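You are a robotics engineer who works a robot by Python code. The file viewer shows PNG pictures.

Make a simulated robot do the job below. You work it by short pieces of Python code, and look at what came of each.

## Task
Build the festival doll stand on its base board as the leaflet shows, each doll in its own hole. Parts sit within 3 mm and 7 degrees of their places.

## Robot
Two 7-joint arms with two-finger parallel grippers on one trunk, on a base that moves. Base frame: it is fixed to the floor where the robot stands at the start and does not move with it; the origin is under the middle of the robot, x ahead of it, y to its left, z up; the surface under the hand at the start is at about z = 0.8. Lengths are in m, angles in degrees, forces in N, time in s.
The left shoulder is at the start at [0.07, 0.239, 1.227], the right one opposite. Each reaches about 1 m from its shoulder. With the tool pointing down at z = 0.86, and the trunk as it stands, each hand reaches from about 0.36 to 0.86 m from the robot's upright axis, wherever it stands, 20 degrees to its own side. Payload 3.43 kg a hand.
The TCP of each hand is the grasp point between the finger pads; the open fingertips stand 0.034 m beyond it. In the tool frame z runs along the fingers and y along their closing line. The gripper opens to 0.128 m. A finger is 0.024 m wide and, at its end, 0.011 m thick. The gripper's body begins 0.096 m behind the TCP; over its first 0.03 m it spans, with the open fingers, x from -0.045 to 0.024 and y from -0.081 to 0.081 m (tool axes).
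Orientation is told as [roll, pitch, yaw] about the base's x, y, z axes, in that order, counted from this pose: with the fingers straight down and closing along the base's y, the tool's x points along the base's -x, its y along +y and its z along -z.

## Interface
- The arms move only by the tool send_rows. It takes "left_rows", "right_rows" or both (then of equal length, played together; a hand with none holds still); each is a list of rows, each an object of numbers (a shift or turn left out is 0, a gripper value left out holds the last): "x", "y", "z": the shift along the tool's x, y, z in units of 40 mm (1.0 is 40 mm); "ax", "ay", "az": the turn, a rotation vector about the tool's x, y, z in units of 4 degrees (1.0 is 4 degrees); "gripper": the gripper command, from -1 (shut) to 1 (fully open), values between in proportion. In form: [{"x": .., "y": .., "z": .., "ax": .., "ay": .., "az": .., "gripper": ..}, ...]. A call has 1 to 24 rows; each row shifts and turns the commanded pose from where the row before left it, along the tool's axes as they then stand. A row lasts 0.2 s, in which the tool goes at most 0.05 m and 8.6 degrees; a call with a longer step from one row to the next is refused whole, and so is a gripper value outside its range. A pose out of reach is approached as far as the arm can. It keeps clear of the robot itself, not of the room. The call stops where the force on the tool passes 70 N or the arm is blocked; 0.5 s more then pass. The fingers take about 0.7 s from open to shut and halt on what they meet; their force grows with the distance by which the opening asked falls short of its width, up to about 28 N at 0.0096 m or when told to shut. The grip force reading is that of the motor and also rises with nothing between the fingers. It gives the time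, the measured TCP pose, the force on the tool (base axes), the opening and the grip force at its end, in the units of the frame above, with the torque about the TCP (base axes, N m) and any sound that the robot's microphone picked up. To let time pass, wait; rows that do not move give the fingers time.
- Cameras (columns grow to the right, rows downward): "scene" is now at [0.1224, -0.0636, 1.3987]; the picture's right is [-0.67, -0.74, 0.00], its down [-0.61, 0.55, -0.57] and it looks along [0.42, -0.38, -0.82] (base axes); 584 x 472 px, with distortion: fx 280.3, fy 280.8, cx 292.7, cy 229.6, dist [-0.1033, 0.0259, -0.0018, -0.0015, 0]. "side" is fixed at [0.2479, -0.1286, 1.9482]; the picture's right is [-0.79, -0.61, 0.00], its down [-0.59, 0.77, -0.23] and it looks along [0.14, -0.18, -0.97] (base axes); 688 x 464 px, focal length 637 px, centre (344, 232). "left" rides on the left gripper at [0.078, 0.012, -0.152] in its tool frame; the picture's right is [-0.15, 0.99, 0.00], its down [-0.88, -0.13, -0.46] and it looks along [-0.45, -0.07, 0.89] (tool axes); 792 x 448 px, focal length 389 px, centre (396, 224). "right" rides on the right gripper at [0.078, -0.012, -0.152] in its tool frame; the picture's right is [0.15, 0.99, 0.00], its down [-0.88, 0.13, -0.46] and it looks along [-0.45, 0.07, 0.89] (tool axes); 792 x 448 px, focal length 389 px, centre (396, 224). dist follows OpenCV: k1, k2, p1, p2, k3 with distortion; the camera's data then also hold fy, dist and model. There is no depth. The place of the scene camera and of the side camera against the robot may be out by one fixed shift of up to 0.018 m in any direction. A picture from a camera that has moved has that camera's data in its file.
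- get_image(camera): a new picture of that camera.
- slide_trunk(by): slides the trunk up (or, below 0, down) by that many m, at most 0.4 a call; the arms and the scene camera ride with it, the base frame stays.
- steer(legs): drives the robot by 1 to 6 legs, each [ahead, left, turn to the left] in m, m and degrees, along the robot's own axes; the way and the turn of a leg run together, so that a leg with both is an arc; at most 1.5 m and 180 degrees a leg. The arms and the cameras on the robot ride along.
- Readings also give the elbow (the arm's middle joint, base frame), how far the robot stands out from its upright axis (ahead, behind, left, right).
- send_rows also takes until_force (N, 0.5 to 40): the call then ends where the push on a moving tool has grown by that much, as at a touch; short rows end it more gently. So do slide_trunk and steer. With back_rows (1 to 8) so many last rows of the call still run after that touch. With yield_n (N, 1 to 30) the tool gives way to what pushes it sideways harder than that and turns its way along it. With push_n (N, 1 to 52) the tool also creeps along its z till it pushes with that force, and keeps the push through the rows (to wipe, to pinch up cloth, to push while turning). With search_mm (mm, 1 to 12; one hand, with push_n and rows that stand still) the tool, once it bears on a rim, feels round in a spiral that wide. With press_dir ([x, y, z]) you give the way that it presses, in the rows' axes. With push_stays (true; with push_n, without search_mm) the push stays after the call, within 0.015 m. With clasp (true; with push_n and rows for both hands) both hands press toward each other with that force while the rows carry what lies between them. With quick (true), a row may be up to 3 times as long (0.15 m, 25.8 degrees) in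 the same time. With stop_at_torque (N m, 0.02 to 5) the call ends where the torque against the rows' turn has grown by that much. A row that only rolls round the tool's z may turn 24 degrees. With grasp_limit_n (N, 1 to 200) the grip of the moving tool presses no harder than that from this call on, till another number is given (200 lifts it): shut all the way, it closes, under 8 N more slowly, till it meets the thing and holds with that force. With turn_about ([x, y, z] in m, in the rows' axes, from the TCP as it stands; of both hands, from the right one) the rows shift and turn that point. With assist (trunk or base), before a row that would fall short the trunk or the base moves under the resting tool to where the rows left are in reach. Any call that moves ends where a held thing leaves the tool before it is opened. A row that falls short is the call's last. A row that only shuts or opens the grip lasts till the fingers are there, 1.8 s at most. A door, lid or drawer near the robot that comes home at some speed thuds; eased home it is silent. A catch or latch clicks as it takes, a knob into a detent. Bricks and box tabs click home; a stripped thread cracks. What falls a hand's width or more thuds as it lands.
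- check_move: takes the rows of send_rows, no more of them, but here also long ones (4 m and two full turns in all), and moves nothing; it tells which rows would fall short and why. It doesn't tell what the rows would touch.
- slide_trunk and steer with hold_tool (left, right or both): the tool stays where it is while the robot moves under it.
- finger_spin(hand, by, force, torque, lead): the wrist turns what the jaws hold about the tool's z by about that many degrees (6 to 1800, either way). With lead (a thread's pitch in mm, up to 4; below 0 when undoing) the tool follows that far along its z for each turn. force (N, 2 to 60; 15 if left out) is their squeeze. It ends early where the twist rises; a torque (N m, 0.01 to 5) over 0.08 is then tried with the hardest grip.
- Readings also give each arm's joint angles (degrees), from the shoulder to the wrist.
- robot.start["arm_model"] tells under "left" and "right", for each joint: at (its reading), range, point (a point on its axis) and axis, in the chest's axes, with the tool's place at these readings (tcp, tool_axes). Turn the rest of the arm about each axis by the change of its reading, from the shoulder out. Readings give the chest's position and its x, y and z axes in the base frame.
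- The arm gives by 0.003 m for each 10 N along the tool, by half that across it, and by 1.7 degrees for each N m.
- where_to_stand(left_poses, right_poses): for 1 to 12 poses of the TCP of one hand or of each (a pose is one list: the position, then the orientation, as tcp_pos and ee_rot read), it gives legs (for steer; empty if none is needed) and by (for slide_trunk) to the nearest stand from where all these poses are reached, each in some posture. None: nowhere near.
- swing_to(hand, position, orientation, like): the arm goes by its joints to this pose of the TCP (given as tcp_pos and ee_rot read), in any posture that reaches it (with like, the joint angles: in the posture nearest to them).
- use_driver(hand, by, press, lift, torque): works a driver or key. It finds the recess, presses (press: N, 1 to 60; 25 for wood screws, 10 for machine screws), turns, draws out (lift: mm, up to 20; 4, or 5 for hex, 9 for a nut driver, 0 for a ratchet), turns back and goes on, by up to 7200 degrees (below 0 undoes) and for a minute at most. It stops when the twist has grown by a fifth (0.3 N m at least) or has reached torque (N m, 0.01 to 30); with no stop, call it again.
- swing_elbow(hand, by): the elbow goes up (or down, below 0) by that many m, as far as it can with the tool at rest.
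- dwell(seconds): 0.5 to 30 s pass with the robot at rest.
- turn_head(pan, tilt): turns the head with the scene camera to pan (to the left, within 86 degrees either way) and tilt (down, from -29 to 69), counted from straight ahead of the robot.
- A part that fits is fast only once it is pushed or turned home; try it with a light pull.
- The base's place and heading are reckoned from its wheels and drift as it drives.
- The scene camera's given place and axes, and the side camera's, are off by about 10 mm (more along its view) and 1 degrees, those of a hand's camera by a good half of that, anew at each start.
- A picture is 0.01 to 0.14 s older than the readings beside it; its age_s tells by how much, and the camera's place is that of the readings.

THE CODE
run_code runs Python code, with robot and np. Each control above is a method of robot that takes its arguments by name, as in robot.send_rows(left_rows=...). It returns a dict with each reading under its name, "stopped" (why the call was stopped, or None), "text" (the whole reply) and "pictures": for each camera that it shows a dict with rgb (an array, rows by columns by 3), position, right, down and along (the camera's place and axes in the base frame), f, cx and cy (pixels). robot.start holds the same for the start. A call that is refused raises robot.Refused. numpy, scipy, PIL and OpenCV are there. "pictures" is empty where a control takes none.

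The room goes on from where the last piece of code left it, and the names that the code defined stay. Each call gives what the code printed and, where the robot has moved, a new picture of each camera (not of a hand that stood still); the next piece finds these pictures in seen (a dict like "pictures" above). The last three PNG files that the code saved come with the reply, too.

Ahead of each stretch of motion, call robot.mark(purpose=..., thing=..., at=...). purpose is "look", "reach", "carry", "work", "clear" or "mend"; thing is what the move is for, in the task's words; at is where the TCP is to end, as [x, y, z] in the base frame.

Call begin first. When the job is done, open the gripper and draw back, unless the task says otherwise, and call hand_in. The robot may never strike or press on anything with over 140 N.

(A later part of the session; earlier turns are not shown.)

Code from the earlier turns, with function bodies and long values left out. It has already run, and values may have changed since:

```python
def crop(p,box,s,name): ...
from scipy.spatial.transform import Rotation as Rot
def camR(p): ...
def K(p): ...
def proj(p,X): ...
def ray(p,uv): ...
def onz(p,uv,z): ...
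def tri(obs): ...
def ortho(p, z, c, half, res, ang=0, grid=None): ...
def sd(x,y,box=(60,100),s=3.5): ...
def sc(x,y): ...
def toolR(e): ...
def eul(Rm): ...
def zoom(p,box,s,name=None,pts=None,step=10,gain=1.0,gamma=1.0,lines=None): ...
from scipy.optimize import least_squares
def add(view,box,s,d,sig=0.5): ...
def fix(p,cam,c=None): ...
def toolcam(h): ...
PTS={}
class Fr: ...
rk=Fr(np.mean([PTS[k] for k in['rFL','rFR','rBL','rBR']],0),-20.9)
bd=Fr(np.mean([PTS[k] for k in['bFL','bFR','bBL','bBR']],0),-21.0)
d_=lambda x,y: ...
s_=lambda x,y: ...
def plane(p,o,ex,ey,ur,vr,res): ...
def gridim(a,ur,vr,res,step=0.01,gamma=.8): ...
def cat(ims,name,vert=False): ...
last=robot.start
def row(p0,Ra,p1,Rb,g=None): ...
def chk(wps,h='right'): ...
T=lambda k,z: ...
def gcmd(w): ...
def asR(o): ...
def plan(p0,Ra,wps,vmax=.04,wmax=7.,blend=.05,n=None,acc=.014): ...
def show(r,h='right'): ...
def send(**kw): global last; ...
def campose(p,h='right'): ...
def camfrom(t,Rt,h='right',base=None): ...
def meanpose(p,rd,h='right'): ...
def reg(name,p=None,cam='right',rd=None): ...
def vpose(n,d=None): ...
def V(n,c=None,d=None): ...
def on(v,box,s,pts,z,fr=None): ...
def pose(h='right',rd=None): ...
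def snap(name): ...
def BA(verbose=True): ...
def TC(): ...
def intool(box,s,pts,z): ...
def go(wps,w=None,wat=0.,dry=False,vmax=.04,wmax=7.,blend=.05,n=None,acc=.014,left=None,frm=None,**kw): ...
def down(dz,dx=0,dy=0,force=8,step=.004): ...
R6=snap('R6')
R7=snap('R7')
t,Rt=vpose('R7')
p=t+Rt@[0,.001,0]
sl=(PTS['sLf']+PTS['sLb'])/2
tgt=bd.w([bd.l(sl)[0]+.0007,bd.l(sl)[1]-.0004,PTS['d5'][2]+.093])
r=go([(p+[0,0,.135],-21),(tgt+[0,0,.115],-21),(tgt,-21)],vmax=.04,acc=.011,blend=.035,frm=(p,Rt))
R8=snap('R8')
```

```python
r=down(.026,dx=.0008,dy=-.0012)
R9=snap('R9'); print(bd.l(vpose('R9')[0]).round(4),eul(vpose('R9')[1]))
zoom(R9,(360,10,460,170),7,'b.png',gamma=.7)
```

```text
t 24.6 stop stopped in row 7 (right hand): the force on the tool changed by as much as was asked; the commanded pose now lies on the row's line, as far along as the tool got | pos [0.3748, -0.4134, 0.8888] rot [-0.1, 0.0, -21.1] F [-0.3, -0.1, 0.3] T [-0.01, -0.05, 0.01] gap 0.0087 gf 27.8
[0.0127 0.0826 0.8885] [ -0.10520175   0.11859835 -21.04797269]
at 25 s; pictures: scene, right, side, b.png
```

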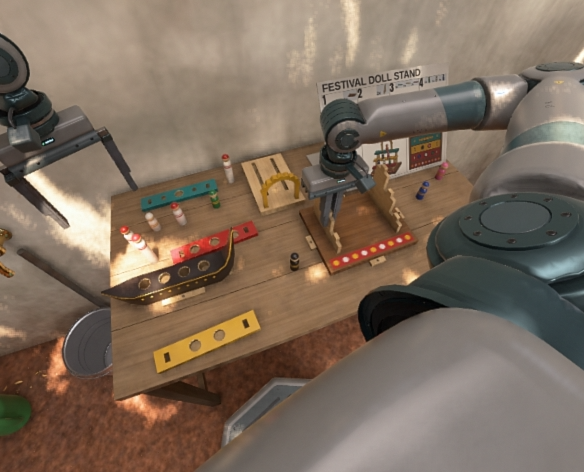

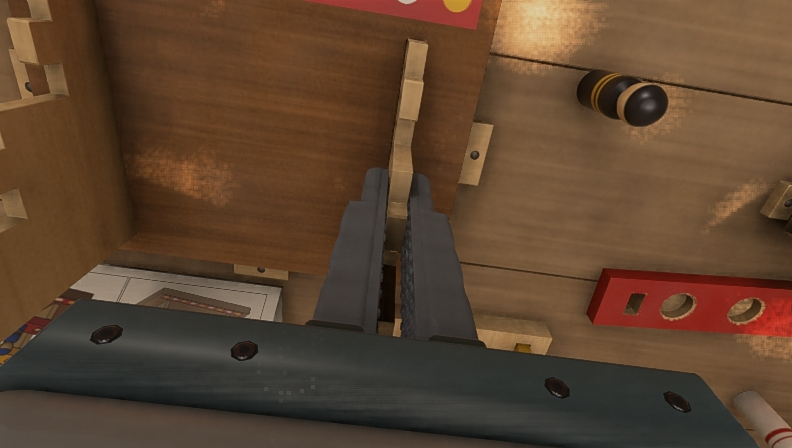

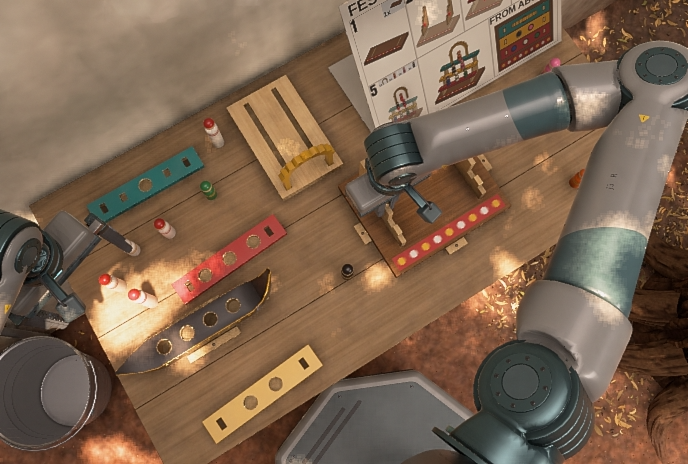

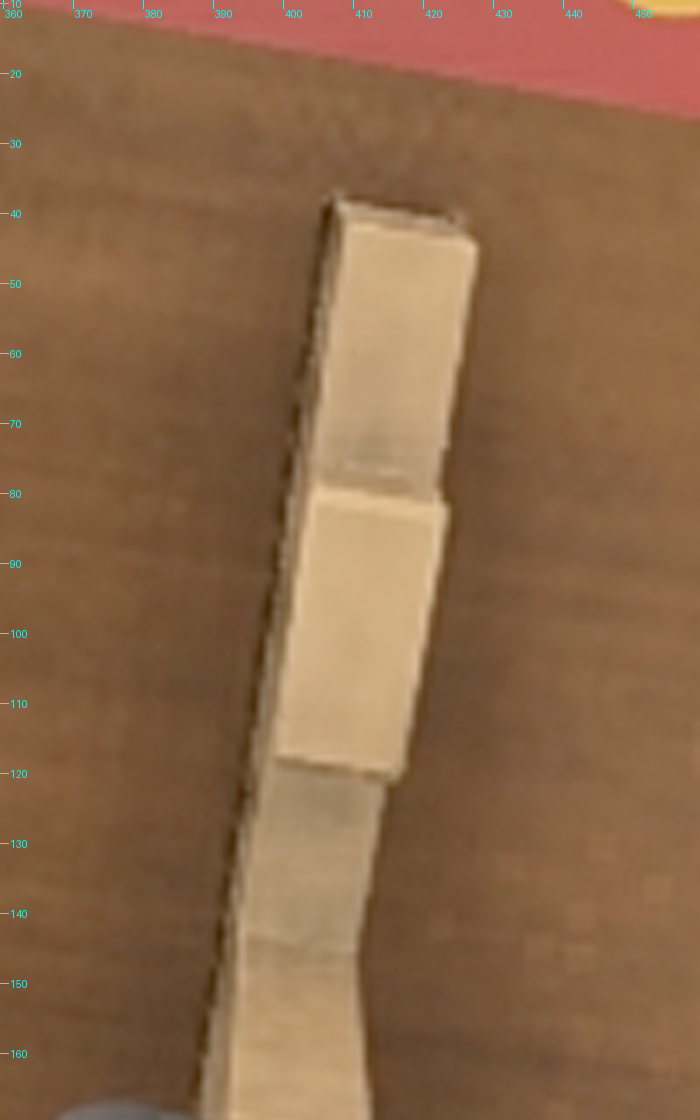

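```python
add('R8',(0,0),2.6,dict(scL=(1219,374),scB=(698,658),sLf=(1077,93),leafL=(749,705)),.5)
add('R8',(0,0),1,dict(rsR=(621.3,286),rhR=(661.7,289),rhM=(726.3,293),black=(623.5,94.5),rFL=(543,318.5)),.8)
BA()
red=(PTS['rsR']+PTS['rsL'])/2; dv=PTS['rsL']-PTS['rsR']; ry=np.degrees(np.arctan2(dv[1],dv[0]))-90
rf=Fr(red,ry); print(red,ry,np.linalg.norm(dv))
X,e=tri([(V('S0'),sc(706,578)),(V('D0'),sd(730,594))]); print('stern',rf.l(X),e)
p,Ra=pose()
robot.mark(purpose='clear',thing='left stepped side',at=(p+[0,0,.12]).tolist())
r=send(right_rows=[dict(gripper=gcmd(.04))])
tgt=rf.w([0,.02,.96])
robot.mark(purpose='reach',thing='red tread',at=rf.w([0,.02,.84]).tolist())
r=go([(p+[0,0,.15],-21),(rf.w([0,.02,1.05]),ry-90),(tgt,ry-90)],w=.066,wat=1.0,vmax=.04,acc=.012,blend=.04,left=[([.47,.33,1.10],0)],frm=(p,Ra))
R10=snap('R10'); print(rf.l(vpose('R10')[0]).round(4),eul(vpose('R10')[1]))
zoom(R10,(200,0,620,350),3,'a.png',pts=proj(V('R10'),list(PTS.values())),gamma=.8,step=20)
```

```text
D0 rms 0.26 [] 
S0 rms 0.22 [] 
R0 rms 0.25 [] [-0.02, -0.35, 0.65, 0.02, -0.07, -0.03]
L0 rms 0.27 [] [0.03, -0.18, -0.34, 0.02, 0.01, -0.01]
R1 rms 0.32 [] [0.3, 0.18, -0.42, -0.08, 0.01, 0.01]
R2 rms 0.21 [] [0.62, 0.05, 1.06, 0.03, -0.09, -0.06]
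R4 rms 0.22 [] [0.07, 0.64, -0.57, 0.02, 0.02, 0.01]
R5 rms 0.2 [] [-0.38, -0.07, -0.29, -0.04, 0.06, 0.06]
R7 rms 0.37 [('tsR', [1.3, -0.3])] [-0.49, 0.17, 0.08, 0.1, 0.05, -0.01]
R8 rms 0.24 [] [-0.13, -0.34, 0.03, -0.05, 0.0, 0.02]
finger [[-0.3, -0.4], [-0.1, 0.5], [-0.3, 0.4], [-0.1, -0.4], [1.7, 0.4], [-0.8, -0.6]]
pad half 0.011462159947699188
side [ 4.  -5.4 12.1] [ 0.45 -0.08 -0.29]
scene [ 8.4 -8.   3.9] [-0.57  0.25  0.  ]
right [ 1.9 -0.1 -2.3] [0.42 0.18 0.42]
left [-2.6 -1.4  6.9] [-0.35 -0.02 -0.36]
[ 0.54178718 -0.18087082  0.81154209] -16.542936195589135 0.17091465833985586
stern [-0.0891013  -0.04472693  0.95954085] [array([-0.2,  0.1]), array([ 0.2, -0.1])]
t 25.1 stop None | pos [0.3744, -0.4129, 0.8886] rot [0.0, 0.1, -21.1] F [0.8, -0.4, -0.9] T [-0.02, 0.01, 0.0] gap 0.0397 gf 0.0
t 30.6 stop None | pos [0.549, -0.1627, 0.9587] rot [0.0, 0.1, -106.7] F [0.2, -0.5, -0.6] T [0.01, 0.0, -0.01] gap 0.0657 gf 0.1
[0.0026 0.0199 0.9588] [ 6.60778773e-02  1.73372215e-01 -1.06603888e+02]
at 31 s; pictures: scene, right, left, side, a.png
```

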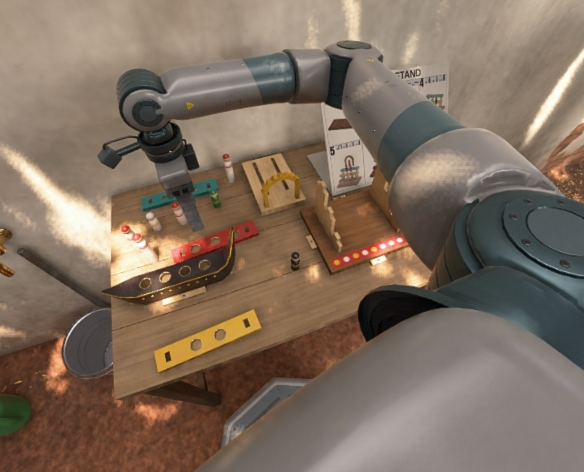

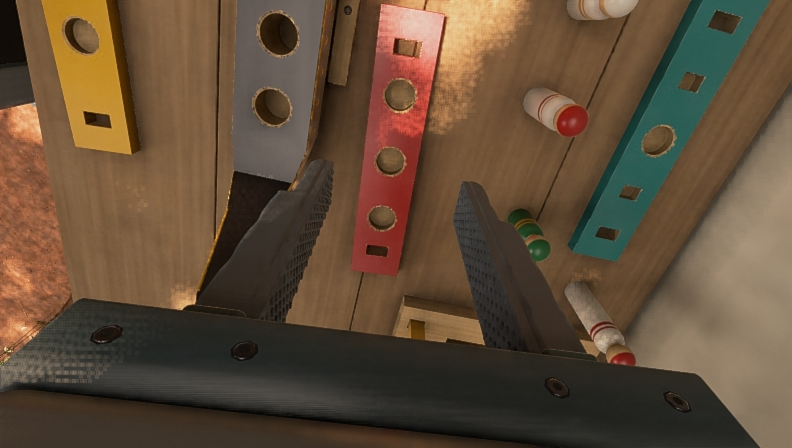

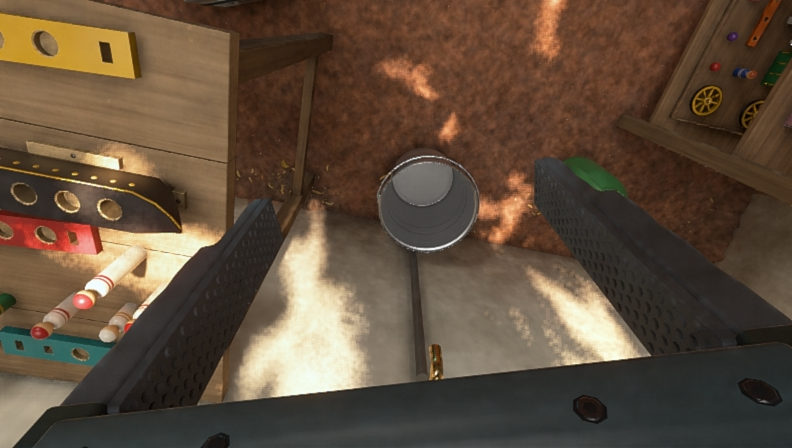

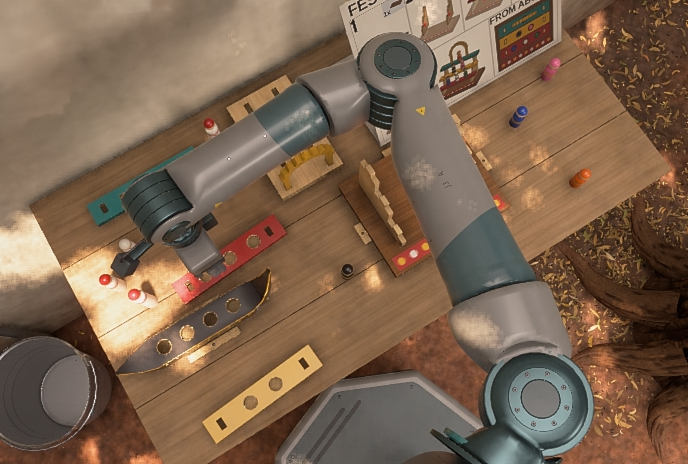

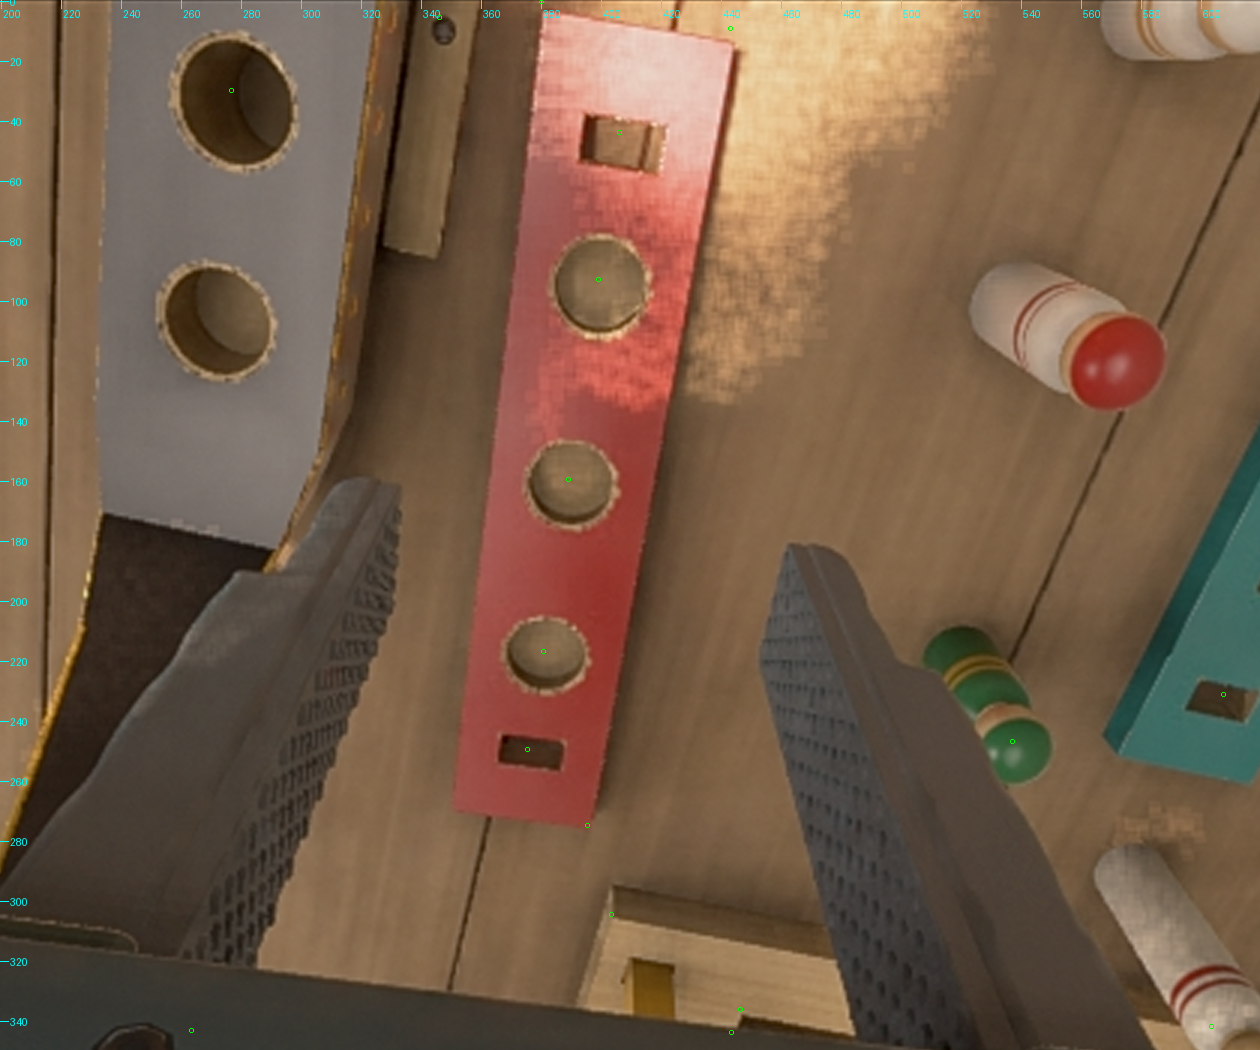

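```python
add('R10',(200,0),3,dict(rsL=(624,143),rhL=(601,287),rhM=(572,484),rhR=(546,654),rsR=(532,752),redFL=(542,11),redBL=(735,44),redBR=(592,826),bh2=(234,101),boatB=(444,31),green=(1016,750),rFL=(611,916)),.5)
zoom(R10,(560,0,792,270),4,'a.png',gamma=.8,step=20)
zoom(R10,(30,0,180,170),5,'b.png',gamma=.8,step=20)
L1=reg('L1',seen['left'],'left')
```

```text
at 31 s; pictures: a.png, b.png
```

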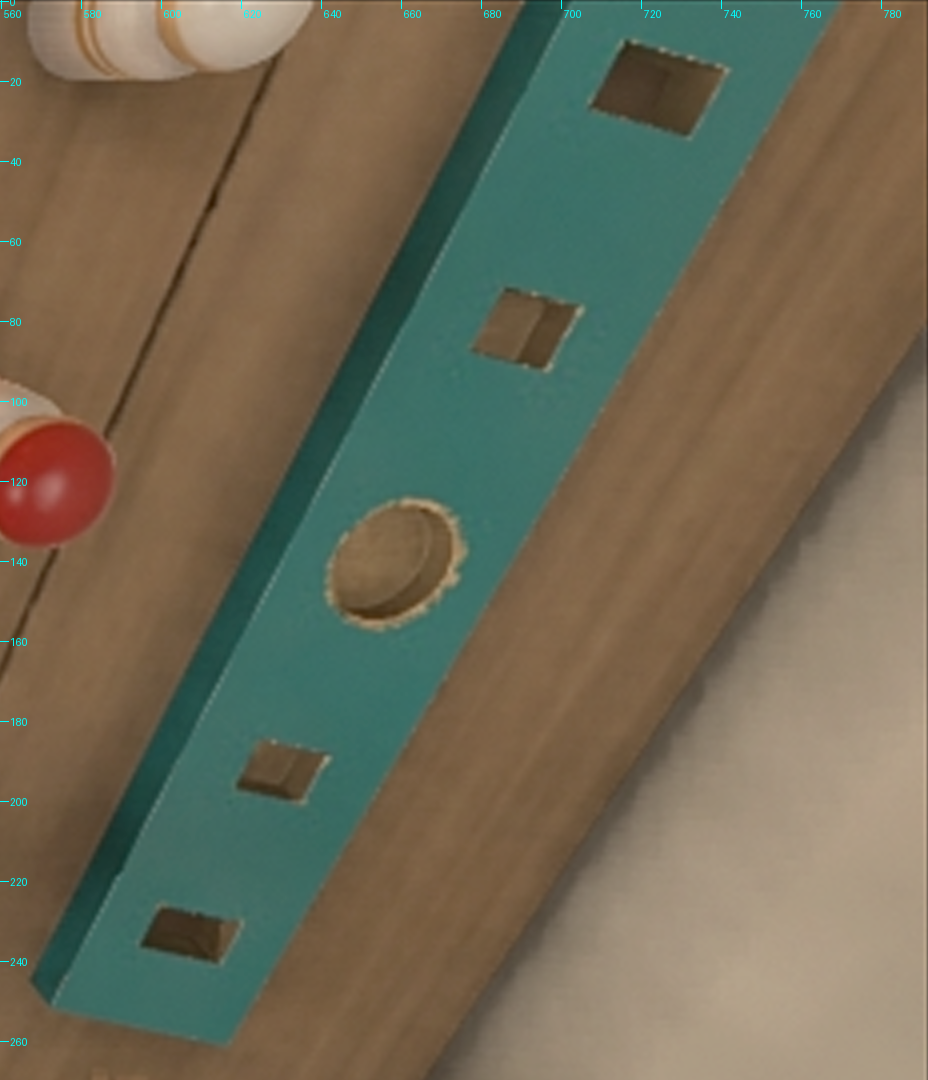

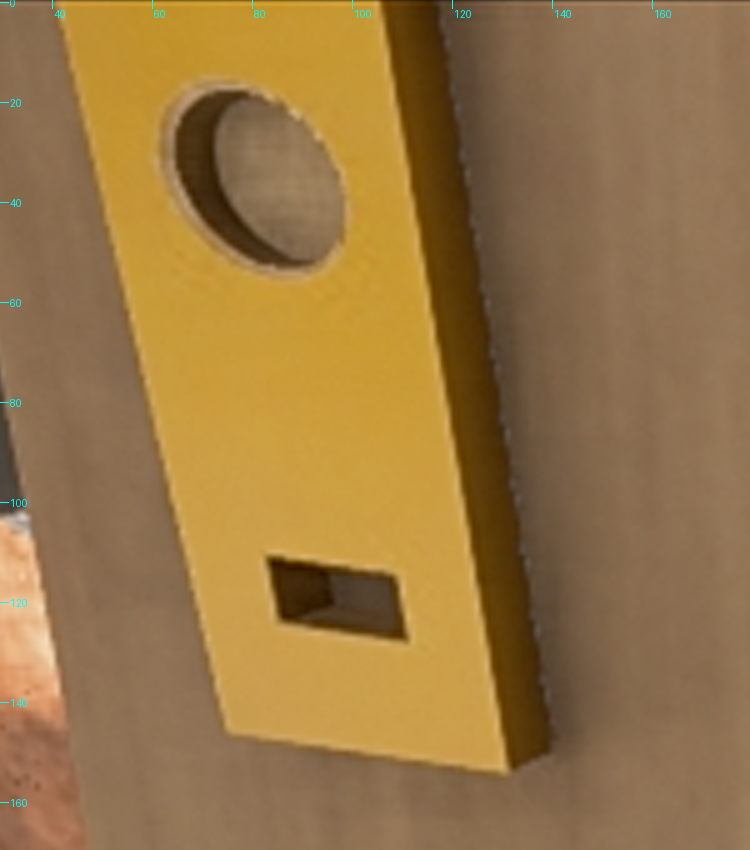

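```python
add('R10',(560,0),4,dict(tsL=(659,88),tqL=(527,329),thM=(395,563),tqR=(283,771),tsR=(191,933)),.5)
add('R10',(30,0),5,dict(yhR=(254,177),ysR=(337,598),yFR=(227,733),yBR=(508,773)),.5)
BA()
def frame2(a,b):
    c=(PTS[a]+PTS[b])/2; dv=PTS[b]-PTS[a]; y=np.degrees(np.arctan2(dv[1],dv[0]))-90; print(c.round(4),round(y,2),np.linalg.norm(dv).round(4)); return Fr(c,y)
rf=frame2('rsR','rsL'); yf=frame2('ysR','ysL'); tf=frame2('tsR','tsL')
zt=PTS['rhM'][2]
print(on('R10',(200,0),3,[(585,113),(668,123),(662,175),(579,164),(500,733),(567,740),(563,771),(497,764),(542,11),(735,44),(592,826),(453,810)],zt,rf).round(4))
print(on('R10',(560,0),4,[(628,39),(730,68),(690,138),(588,107),(163,904),(245,921),(221,964),(138,946),(505,287),(585,306),(549,371),(470,350),(53,1005),(229,1045)],PTS['thM'][2],tf).round(4))
for k in ['rhL','rhM','rhR']: print(k,rf.l(PTS[k]).round(4))
for k in ['yhL','yhR','yFR','yBR']: print(k,yf.l(PTS[k]).round(4))
for k in ['tqL','thM','tqR']: print(k,tf.l(PTS[k]).round(4))
print(rf.l(vpose('R10')[0]))
print('boat edge',on('R10',(200,0),3,[(322,450),(278,555),(375,20)],.858,rf).round(3))
print('table z by plank/leaflet',PTS['leafL'][2],PTS['scL'][2])
for z in [.800,.802,.804]: print(z,on('R10',(30,0),5,[(551,749)],z,yf).round(4),on('R10',(560,0),4,[(30,980)],z,tf).round(4))
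```

```text
D0 rms 0.27 [] 
S0 rms 0.23 [] 
R0 rms 0.26 [] [0.01, 0.08, 0.41, 0.03, -0.08, -0.03]
L0 rms 0.32 [] [-0.03, -0.25, -0.39, 0.03, -0.0, -0.01]
R1 rms 0.32 [] [0.29, 0.04, -0.59, -0.08, 0.02, 0.02]
R2 rms 0.21 [] [0.46, -0.31, 1.01, 0.03, -0.09, -0.05]
R4 rms 0.23 [] [0.25, 0.64, -0.56, 0.04, 0.0, 0.01]
R5 rms 0.19 [] [-0.24, -0.12, -0.18, -0.03, 0.05, 0.06]
R7 rms 0.39 [('tsR', [1.2, -0.3])] [-0.61, -0.23, -0.13, 0.1, 0.06, -0.02]
R8 rms 0.24 [] [0.04, -0.55, -0.1, -0.05, 0.0, 0.02]
R10 rms 0.32 [('green', [-1.0, -0.7])] [-0.2, 0.86, 0.71, 0.02, 0.05, 0.02]
finger [[-0.1, -0.4], [0.2, 0.5], [-0.2, 0.5], [0.1, -0.4], [1.8, 0.5], [-0.7, -0.6]]
pad half 0.011468515773666598
side [ 2.6 -2.8 14.2] [ 0.3  -0.17 -0.32]
scene [ 8.  -7.5  5.4] [-0.64  0.19 -0.01]
right [ 2.4 -0.  -2.4] [0.39 0.32 0.45]
left [-4.3 -2.6  7.7] [-0.22 -0.04 -0.4 ]
[ 0.5418 -0.1819  0.8113] -16.6 0.1703
[ 0.3465 -0.0358  0.8112] -16.66 0.1704
[ 0.7529 -0.1937  0.8111] -21.2 0.1699
[[-0.0099  0.09    0.8112]
 [ 0.0097  0.0909  0.8112]
 [ 0.0103  0.0796  0.8112]
 [-0.0096  0.079   0.8112]
 [-0.0101 -0.0799  0.8112]
 [ 0.0101 -0.0792  0.8112]
 [ 0.0104 -0.0903  0.8112]
 [-0.0098 -0.0909  0.8112]
 [-0.0225  0.1091  0.8112]
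 [ 0.0219  0.1092  0.8112]
 [ 0.0223 -0.109   0.8112]
 [-0.0214 -0.1098  0.8112]]
[[-0.0097  0.0903  0.8111]
 [ 0.0098  0.0904  0.8111]
 [ 0.0098  0.0793  0.8111]
 [-0.0102  0.0796  0.8111]
 [-0.0093 -0.0798  0.8111]
 [ 0.0101 -0.0795  0.8111]
 [ 0.0102 -0.0906  0.8111]
 [-0.0098 -0.0907  0.8111]
 [-0.0078  0.0503  0.8111]
 [ 0.0082  0.0507  0.8111]
 [ 0.0083  0.0391  0.8111]
 [-0.0079  0.0391  0.8111]
 [-0.0214 -0.1092  0.8111]
 [ 0.0223 -0.1097  0.8111]]
rhL [-1.000e-04  5.190e-02  8.112e-01]
rhM [1.000e-04 1.000e-04 8.112e-01]
rhR [ 2.000e-04 -5.190e-02  8.111e-01]
yhL [-3.000e-04  2.580e-02  8.112e-01]
yhR [-1.00e-04 -2.61e-02  8.11e-01]
yFR [-0.0214 -0.1101  0.8114]
yBR [ 0.0219 -0.1099  0.8113]
tqL [1.000e-04 4.490e-02 8.113e-01]
thM [1.000e-04 0.000e+00 8.111e-01]
tqR [ 5.000e-04 -4.500e-02  8.111e-01]
[0.00179476 0.02162152 0.95955362]
boat edge [[-0.058  0.015  0.858]
 [-0.067 -0.012  0.858]
 [-0.052  0.101  0.858]]
table z by plank/leaflet 0.8028358110884847 0.8061623813891722
0.8 [[ 0.0223 -0.1094  0.8   ]] [[-0.0223 -0.1094  0.8   ]]
0.802 [[ 0.0235 -0.1086  0.802 ]] [[-0.0236 -0.1085  0.802 ]]
0.804 [[ 0.0248 -0.1078  0.804 ]] [[-0.0248 -0.1076  0.804 ]]
at 31 s; pictures: none, as the robot has not moved
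```

```python
tgt=rf.w([0.0003,.025,.837])
robot.mark(purpose='reach',thing='red tread',at=tgt.tolist())
r=go([(tgt+[0,0,.08],rf.yaw-90),(tgt,rf.yaw-90)],w=.058,vmax=.025,acc=.008,frm='R10')
R11=snap('R11'); print(rf.l(vpose('R11')[0]).round(4),eul(vpose('R11')[1]))
zoom(R11,(260,0,540,350),3.4,'a.png',pts=proj(V('R11'),list(PTS.values())),gamma=.8,step=20)
```

```text
t 32.7 stop None | pos [0.5505, -0.1601, 0.8348] rot [0.1, -0.3, -106.8] F [-1.3, -0.2, 0.3] T [-0.03, -0.01, 0.0] gap 0.0577 gf 0.1
[0.0017 0.0232 0.8352] [ 1.06212283e-01 -2.18980826e-01 -1.06691219e+02]
at 33 s; pictures: scene, right, side, a.png
```

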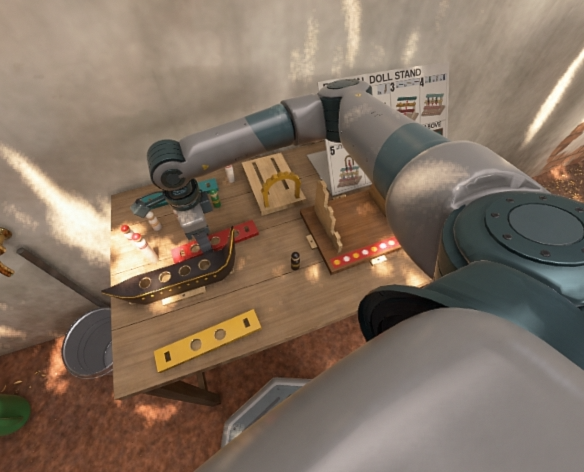

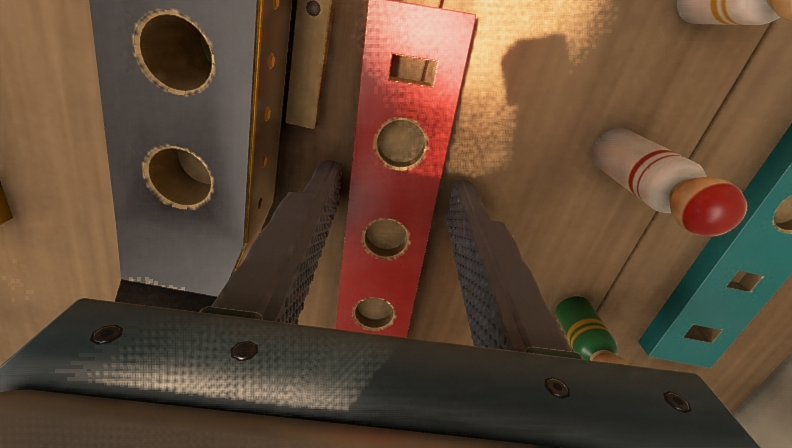

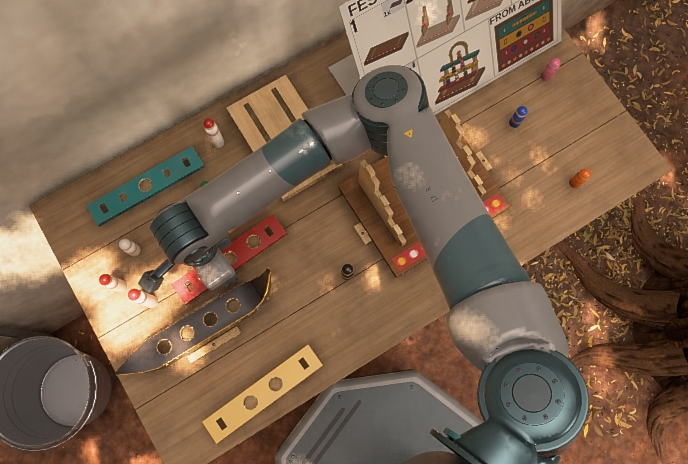

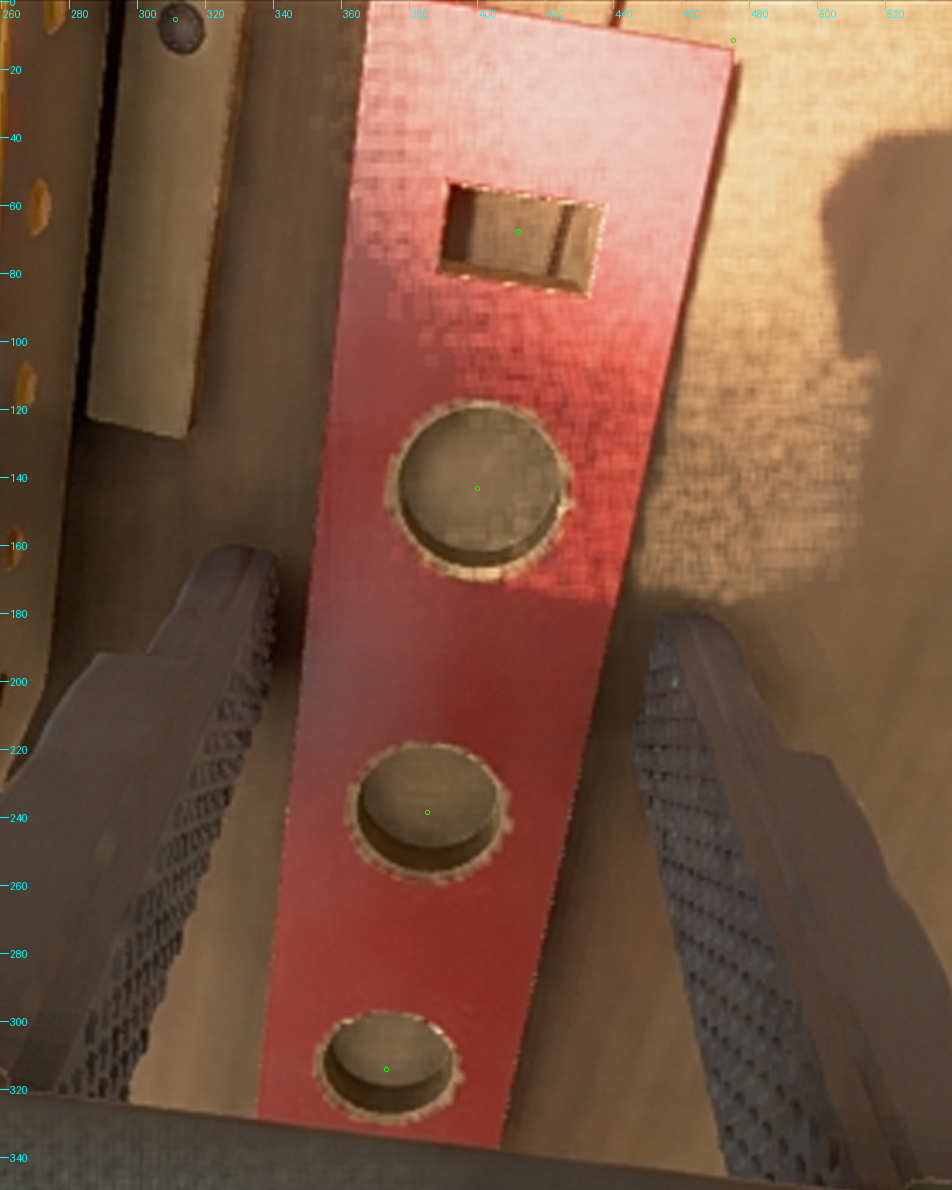

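```python
add('R11',(260,0),3.4,dict(rsL=(522,239),rhL=(479,489),rhM=(428,813),rhR=(388,1067),redBL=(734,49),boatB=(181,29)),.6)
r=send(right_rows=[dict(y=-.001/.04,gripper=-1),dict(gripper=-1),dict(gripper=-1)])
R12=snap('R12'); print(rf.l(vpose('R12')[0]).round(4),eul(vpose('R12')[1]))
zoom(R12,(300,0,500,350),3.4,'a.png',gamma=.8,step=20)
```

```text
t 33.8 stop None | pos [0.5488, -0.159, 0.8357] rot [0.1, -0.4, -106.8] F [0.2, -0.4, 0.4] T [-0.02, -0.07, 0.0] gap 0.0434 gf 28.2
[5.000e-04 2.410e-02 8.353e-01] [ 7.47465937e-02 -3.47664040e-01 -1.06713371e+02]
at 34 s; pictures: scene, right, side, a.png
```

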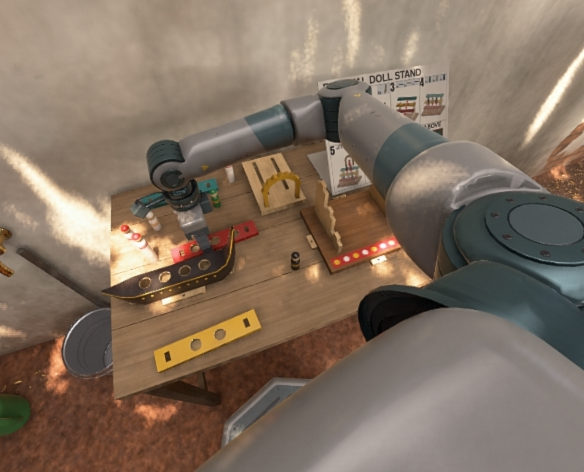

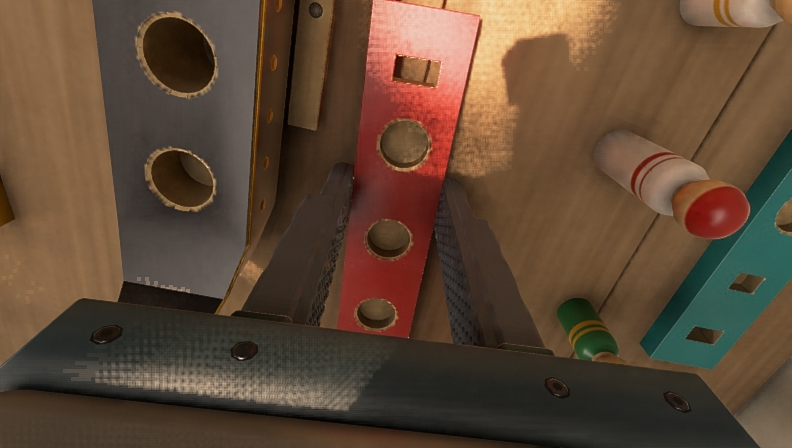

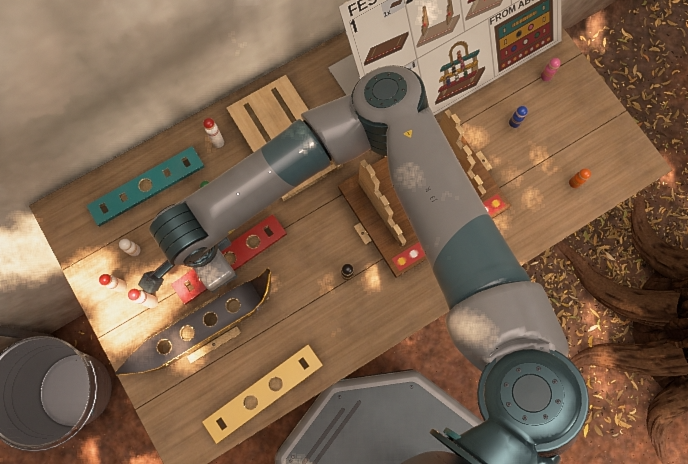

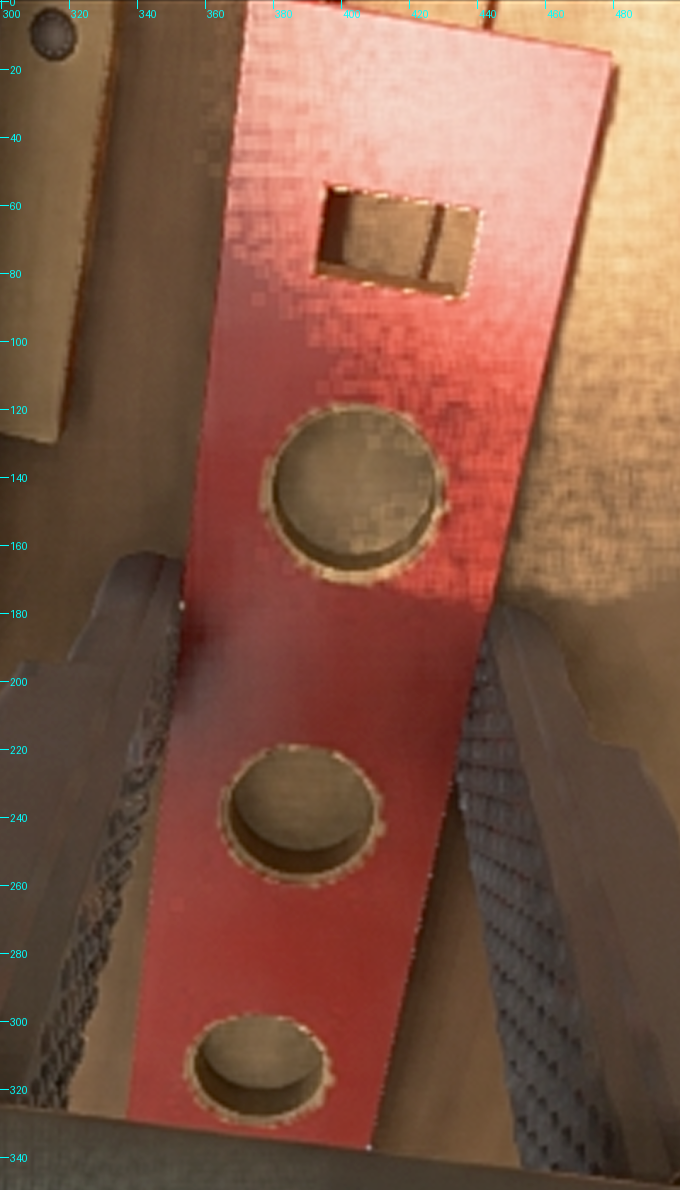

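```python
def pnp_tool(model,uv,x0,fixtilt=None):
    # pose of a part in the tool frame; part axes: u->tool y, v->tool x, up->-tool z
    B=np.array([[0,1,0],[1,0,0],[0,0,-1.]]); q=TC(); model=np.array(model,float)
    def f(x):
        Rm=Rot.from_rotvec(x[3:]).as_matrix()@B
        return np.r_[(proj(q,model@Rm.T+x[:3])-uv).ravel()/.4, x[3]/.005, x[4]/.02]
    s=least_squares(f,np.r_[x0,0,0,0],x_scale=.001)
    print('in hand',s.x[:3].round(4),np.degrees(s.x[3:]).round(2),'res',(s.fun[:-2]*.4).round(1))
    return s.x[:3],Rot.from_rotvec(s.x[3:]).as_matrix()@B
def Z(box,s,pts): return np.array([sd(x,y,box,s) for x,y in pts])
pnp_tool([[0,.085,0],[0,.052,0],[0,0,0],[0,-.052,0],[.022,.11,0]],Z((300,0),3.4,[(399,241),(355,491),(302,815),(259,1069),(612,53)]),[-.025,0,.025])
p,Ra=pose()
tgt=bd.w([-.055,.0215,.945])
robot.mark(purpose='carry',thing='red tread',at=bd.w([-.034,.0215,.884]).tolist())
r=go([(p+[0,0,.20],rf.yaw-90),(bd.w([.02,.19,1.04]),-109),(tgt+[0,0,.09],-111),(tgt,-111)],vmax=.04,acc=.011,blend=.04,frm=(p,Ra))
R13=snap('R13'); print(bd.l(vpose('R13')[0]).round(4),eul(vpose('R13')[1]))
zoom(R13,(280,0,700,350),3.2,'a.png',pts=proj(V('R13'),list(PTS.values())),gamma=.8,step=20)
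```

```text
in hand [-0.0242  0.0002  0.0266] [ 0.03 -0.66  0.17] res [-0.5  0.2  0.2  0.2 -0.  -0.5  0.   0.3  0.3 -0. ]
19 right hand would fall short: row 15, 16 (row 15: joint 4 at its end (1 is at the shoulder); short by 0.031 m and 1.0 degrees; the last pose is in reach with the trunk moved by 0.05 m; with assist the robot looks for a place from which the rows are in reach)
[0.0851 0.3827 0.8353] [ 7.47465937e-02 -3.47664040e-01 -1.06713371e+02]
at 34 s; pictures: scene, side, a.png
```

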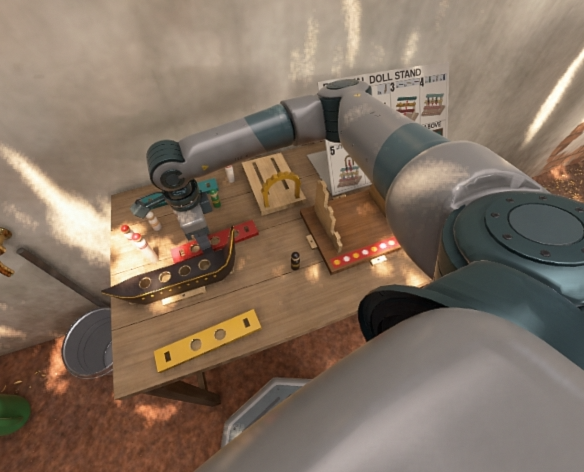

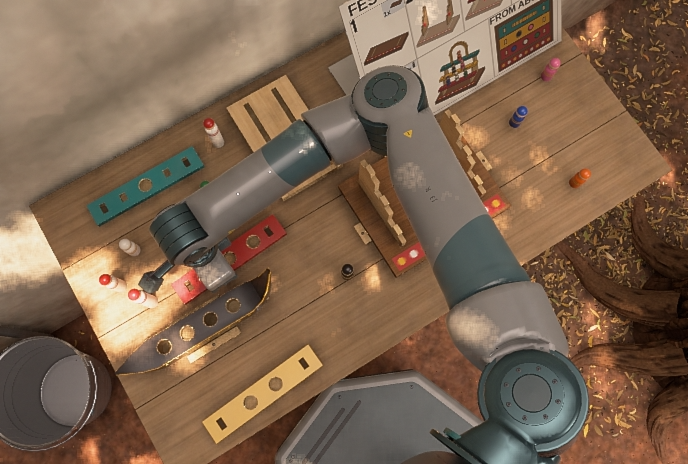

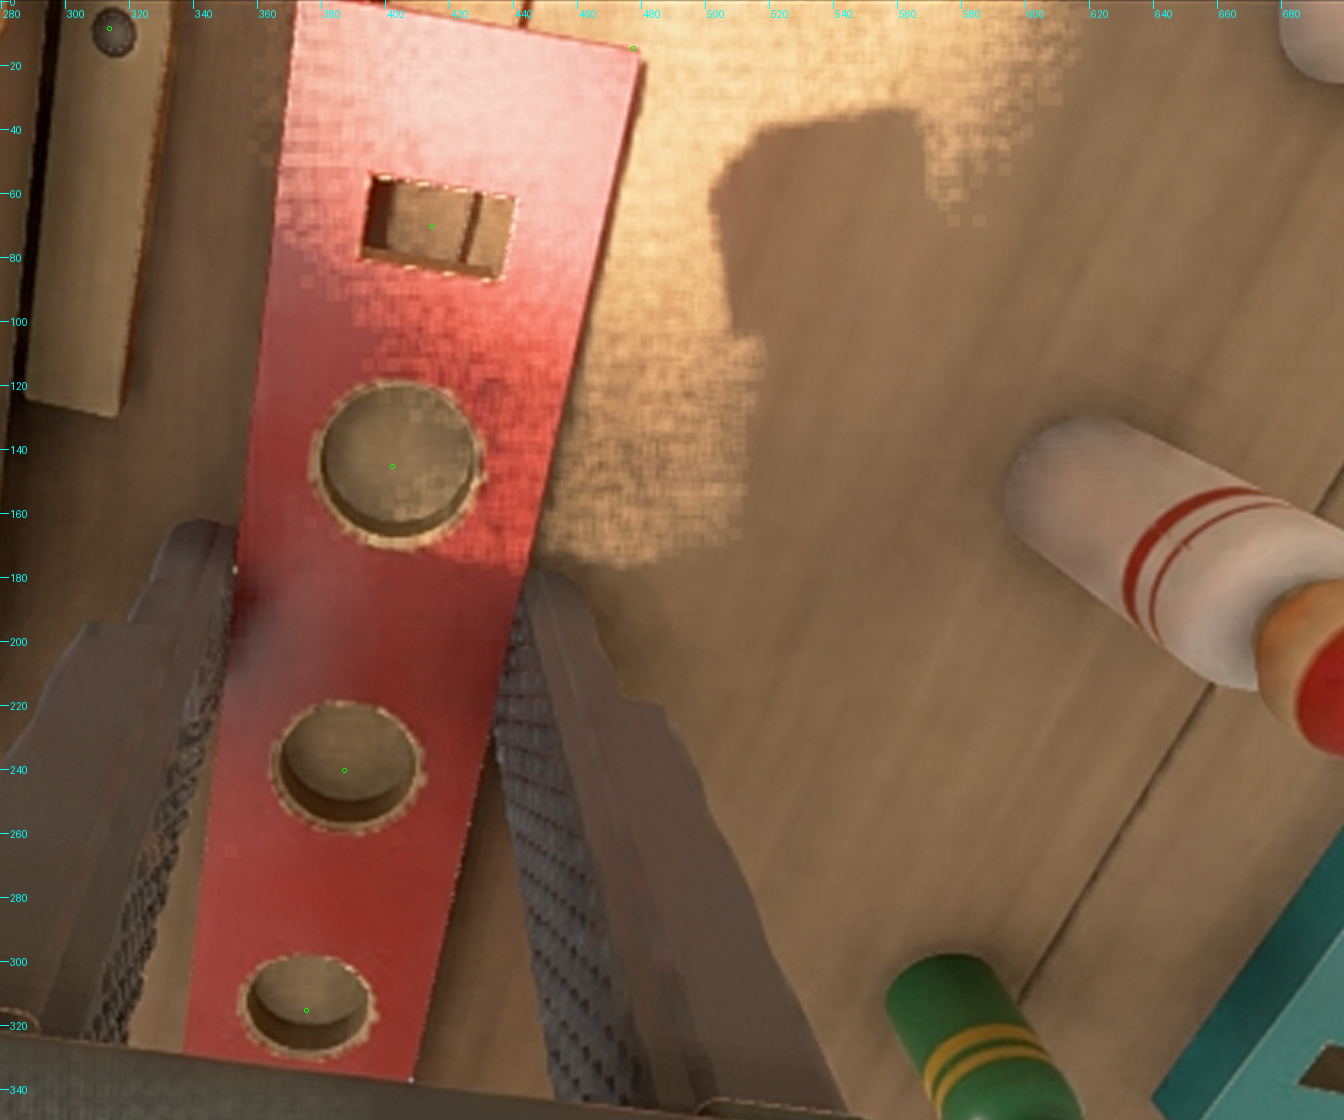

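```python
AM=robot.start['arm_model']['right']
def FK(q):
    pts=np.array(AM['point']+[AM['tcp']],float); ax=np.array(AM['axis'],float); Rt=np.array(AM['tool_axes']).T
    for i in range(7):
        Rr=Rot.from_rotvec(ax[i]/np.linalg.norm(ax[i])*np.radians(q[i]-AM['at'][i])).as_matrix()
        pts[i+1:]=(pts[i+1:]-pts[i])@Rr.T+pts[i]; ax[i+1:]=ax[i+1:]@Rr.T; Rt=Rr@Rt
    return pts,Rt
for j4 in [2,15,30,90,125,135,140,144]:
    q=list(AM['at']); q[3]=j4; pts,_=FK(q); print(j4,np.linalg.norm(pts[5]-pts[1]).round(3))
print(last['right_joint angles'],last['chest position'])
sh=np.array(last['chest position'])+AM['point'][1]
def wd(X,dz=0): return np.linalg.norm(np.array(X)+[0,0,.236]-sh-[0,0,dz]).round(3)
for n,X in dict(hov=bd.w([-.055,.0215,1.03]),hov2=bd.w([-.055,.0215,.945]),red=bd.w([-.034,.0215,.884]),blue=bd.w([-.034,.049,.905]),blueh=bd.w([-.034,.049,1.0]),yel=yf.w([0,0,.836]),yelh=yf.w([0,0,1.02]),teal=tf.w([0,0,.836]),black=[.358,-.285,.85],blackh=[.358,-.285,1.0],white=[.695,-.085,.85]).items(): print(n,wd(X),wd(X,.08),wd(X,.12))
go([(p+[0,0,.19],rf.yaw-90),(bd.w([.04,.19,1.03]),-109),(bd.w([-.02,.0215,1.01]),-111),(bd.w([-.05,.0215,.94]),-111)],vmax=.04,acc=.011,blend=.04,frm=(p,Ra),dry=True)
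```

```text
2 0.766
15 0.767
30 0.756
90 0.591
125 0.419
135 0.363
140 0.334
144 0.311
[70.8, 36.5, -88.5, 108.3, -108.1, 85.7, -0.9] [0.0051, 0.0003, 1.2286]
hov 0.304 0.305 0.314
hov2 0.306 0.329 0.346
red 0.34 0.373 0.395
blue 0.325 0.355 0.376
blueh 0.313 0.321 0.333
yel 0.376 0.416 0.44
yelh 0.342 0.345 0.354
teal 0.701 0.724 0.738
black 0.325 0.367 0.393
blackh 0.291 0.3 0.313
white 0.658 0.68 0.694
19 every row is in reach
at 34 s; pictures: scene, side
```

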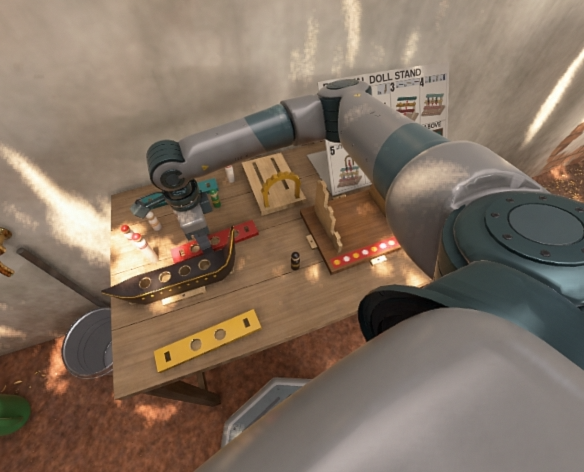

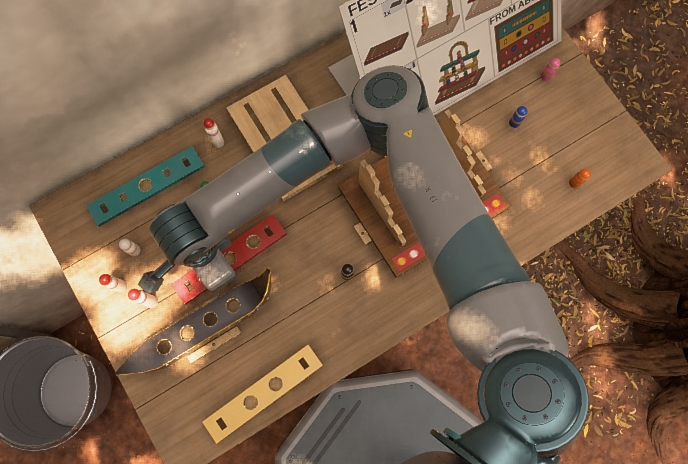

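```python
last=robot.slide_trunk(by=.13); show(last)
assert last['right_finger_gap']>.04
p,Ra=pose()
tgt=bd.w([-.05,.0215,.94])
r=go([(np.r_[p[:2],1.03],rf.yaw-90),(bd.w([.04,.19,1.03]),-109),(bd.w([-.02,.0215,1.015]),-111),(tgt,-111)],vmax=.04,acc=.011,blend=.04,frm=(p,Ra))
R13=snap('R13'); print(bd.l(vpose('R13')[0]).round(4),eul(vpose('R13')[1]),last['right_joint angles'])
zoom(R13,(280,0,700,350),3.2,'a.png',pts=proj(V('R13'),list(PTS.values())),gamma=.8,step=20)
```

```text
t 36.1 stop None | pos [0.5489, -0.1603, 0.9647] rot [0.1, -0.4, -106.8] F [-0.5, 0.1, -1.4] T [-0.02, -0.01, 0.03] gap 0.0434 gf 28.3
t 40.0 stop None | pos [0.292, -0.4479, 0.94] rot [-0.1, -0.1, -111.3] F [0.1, 0.8, -0.2] T [0.01, 0.05, -0.04] gap 0.0434 gf 28.0
[-0.0512  0.0207  0.9406] [-8.70611371e-02 -1.14776566e-01 -1.11250097e+02] [54.7, 90.2, -94.8, 136.6, -121.5, 63.7, -14.7]
at 40 s; pictures: scene, right, left, side, a.png
```

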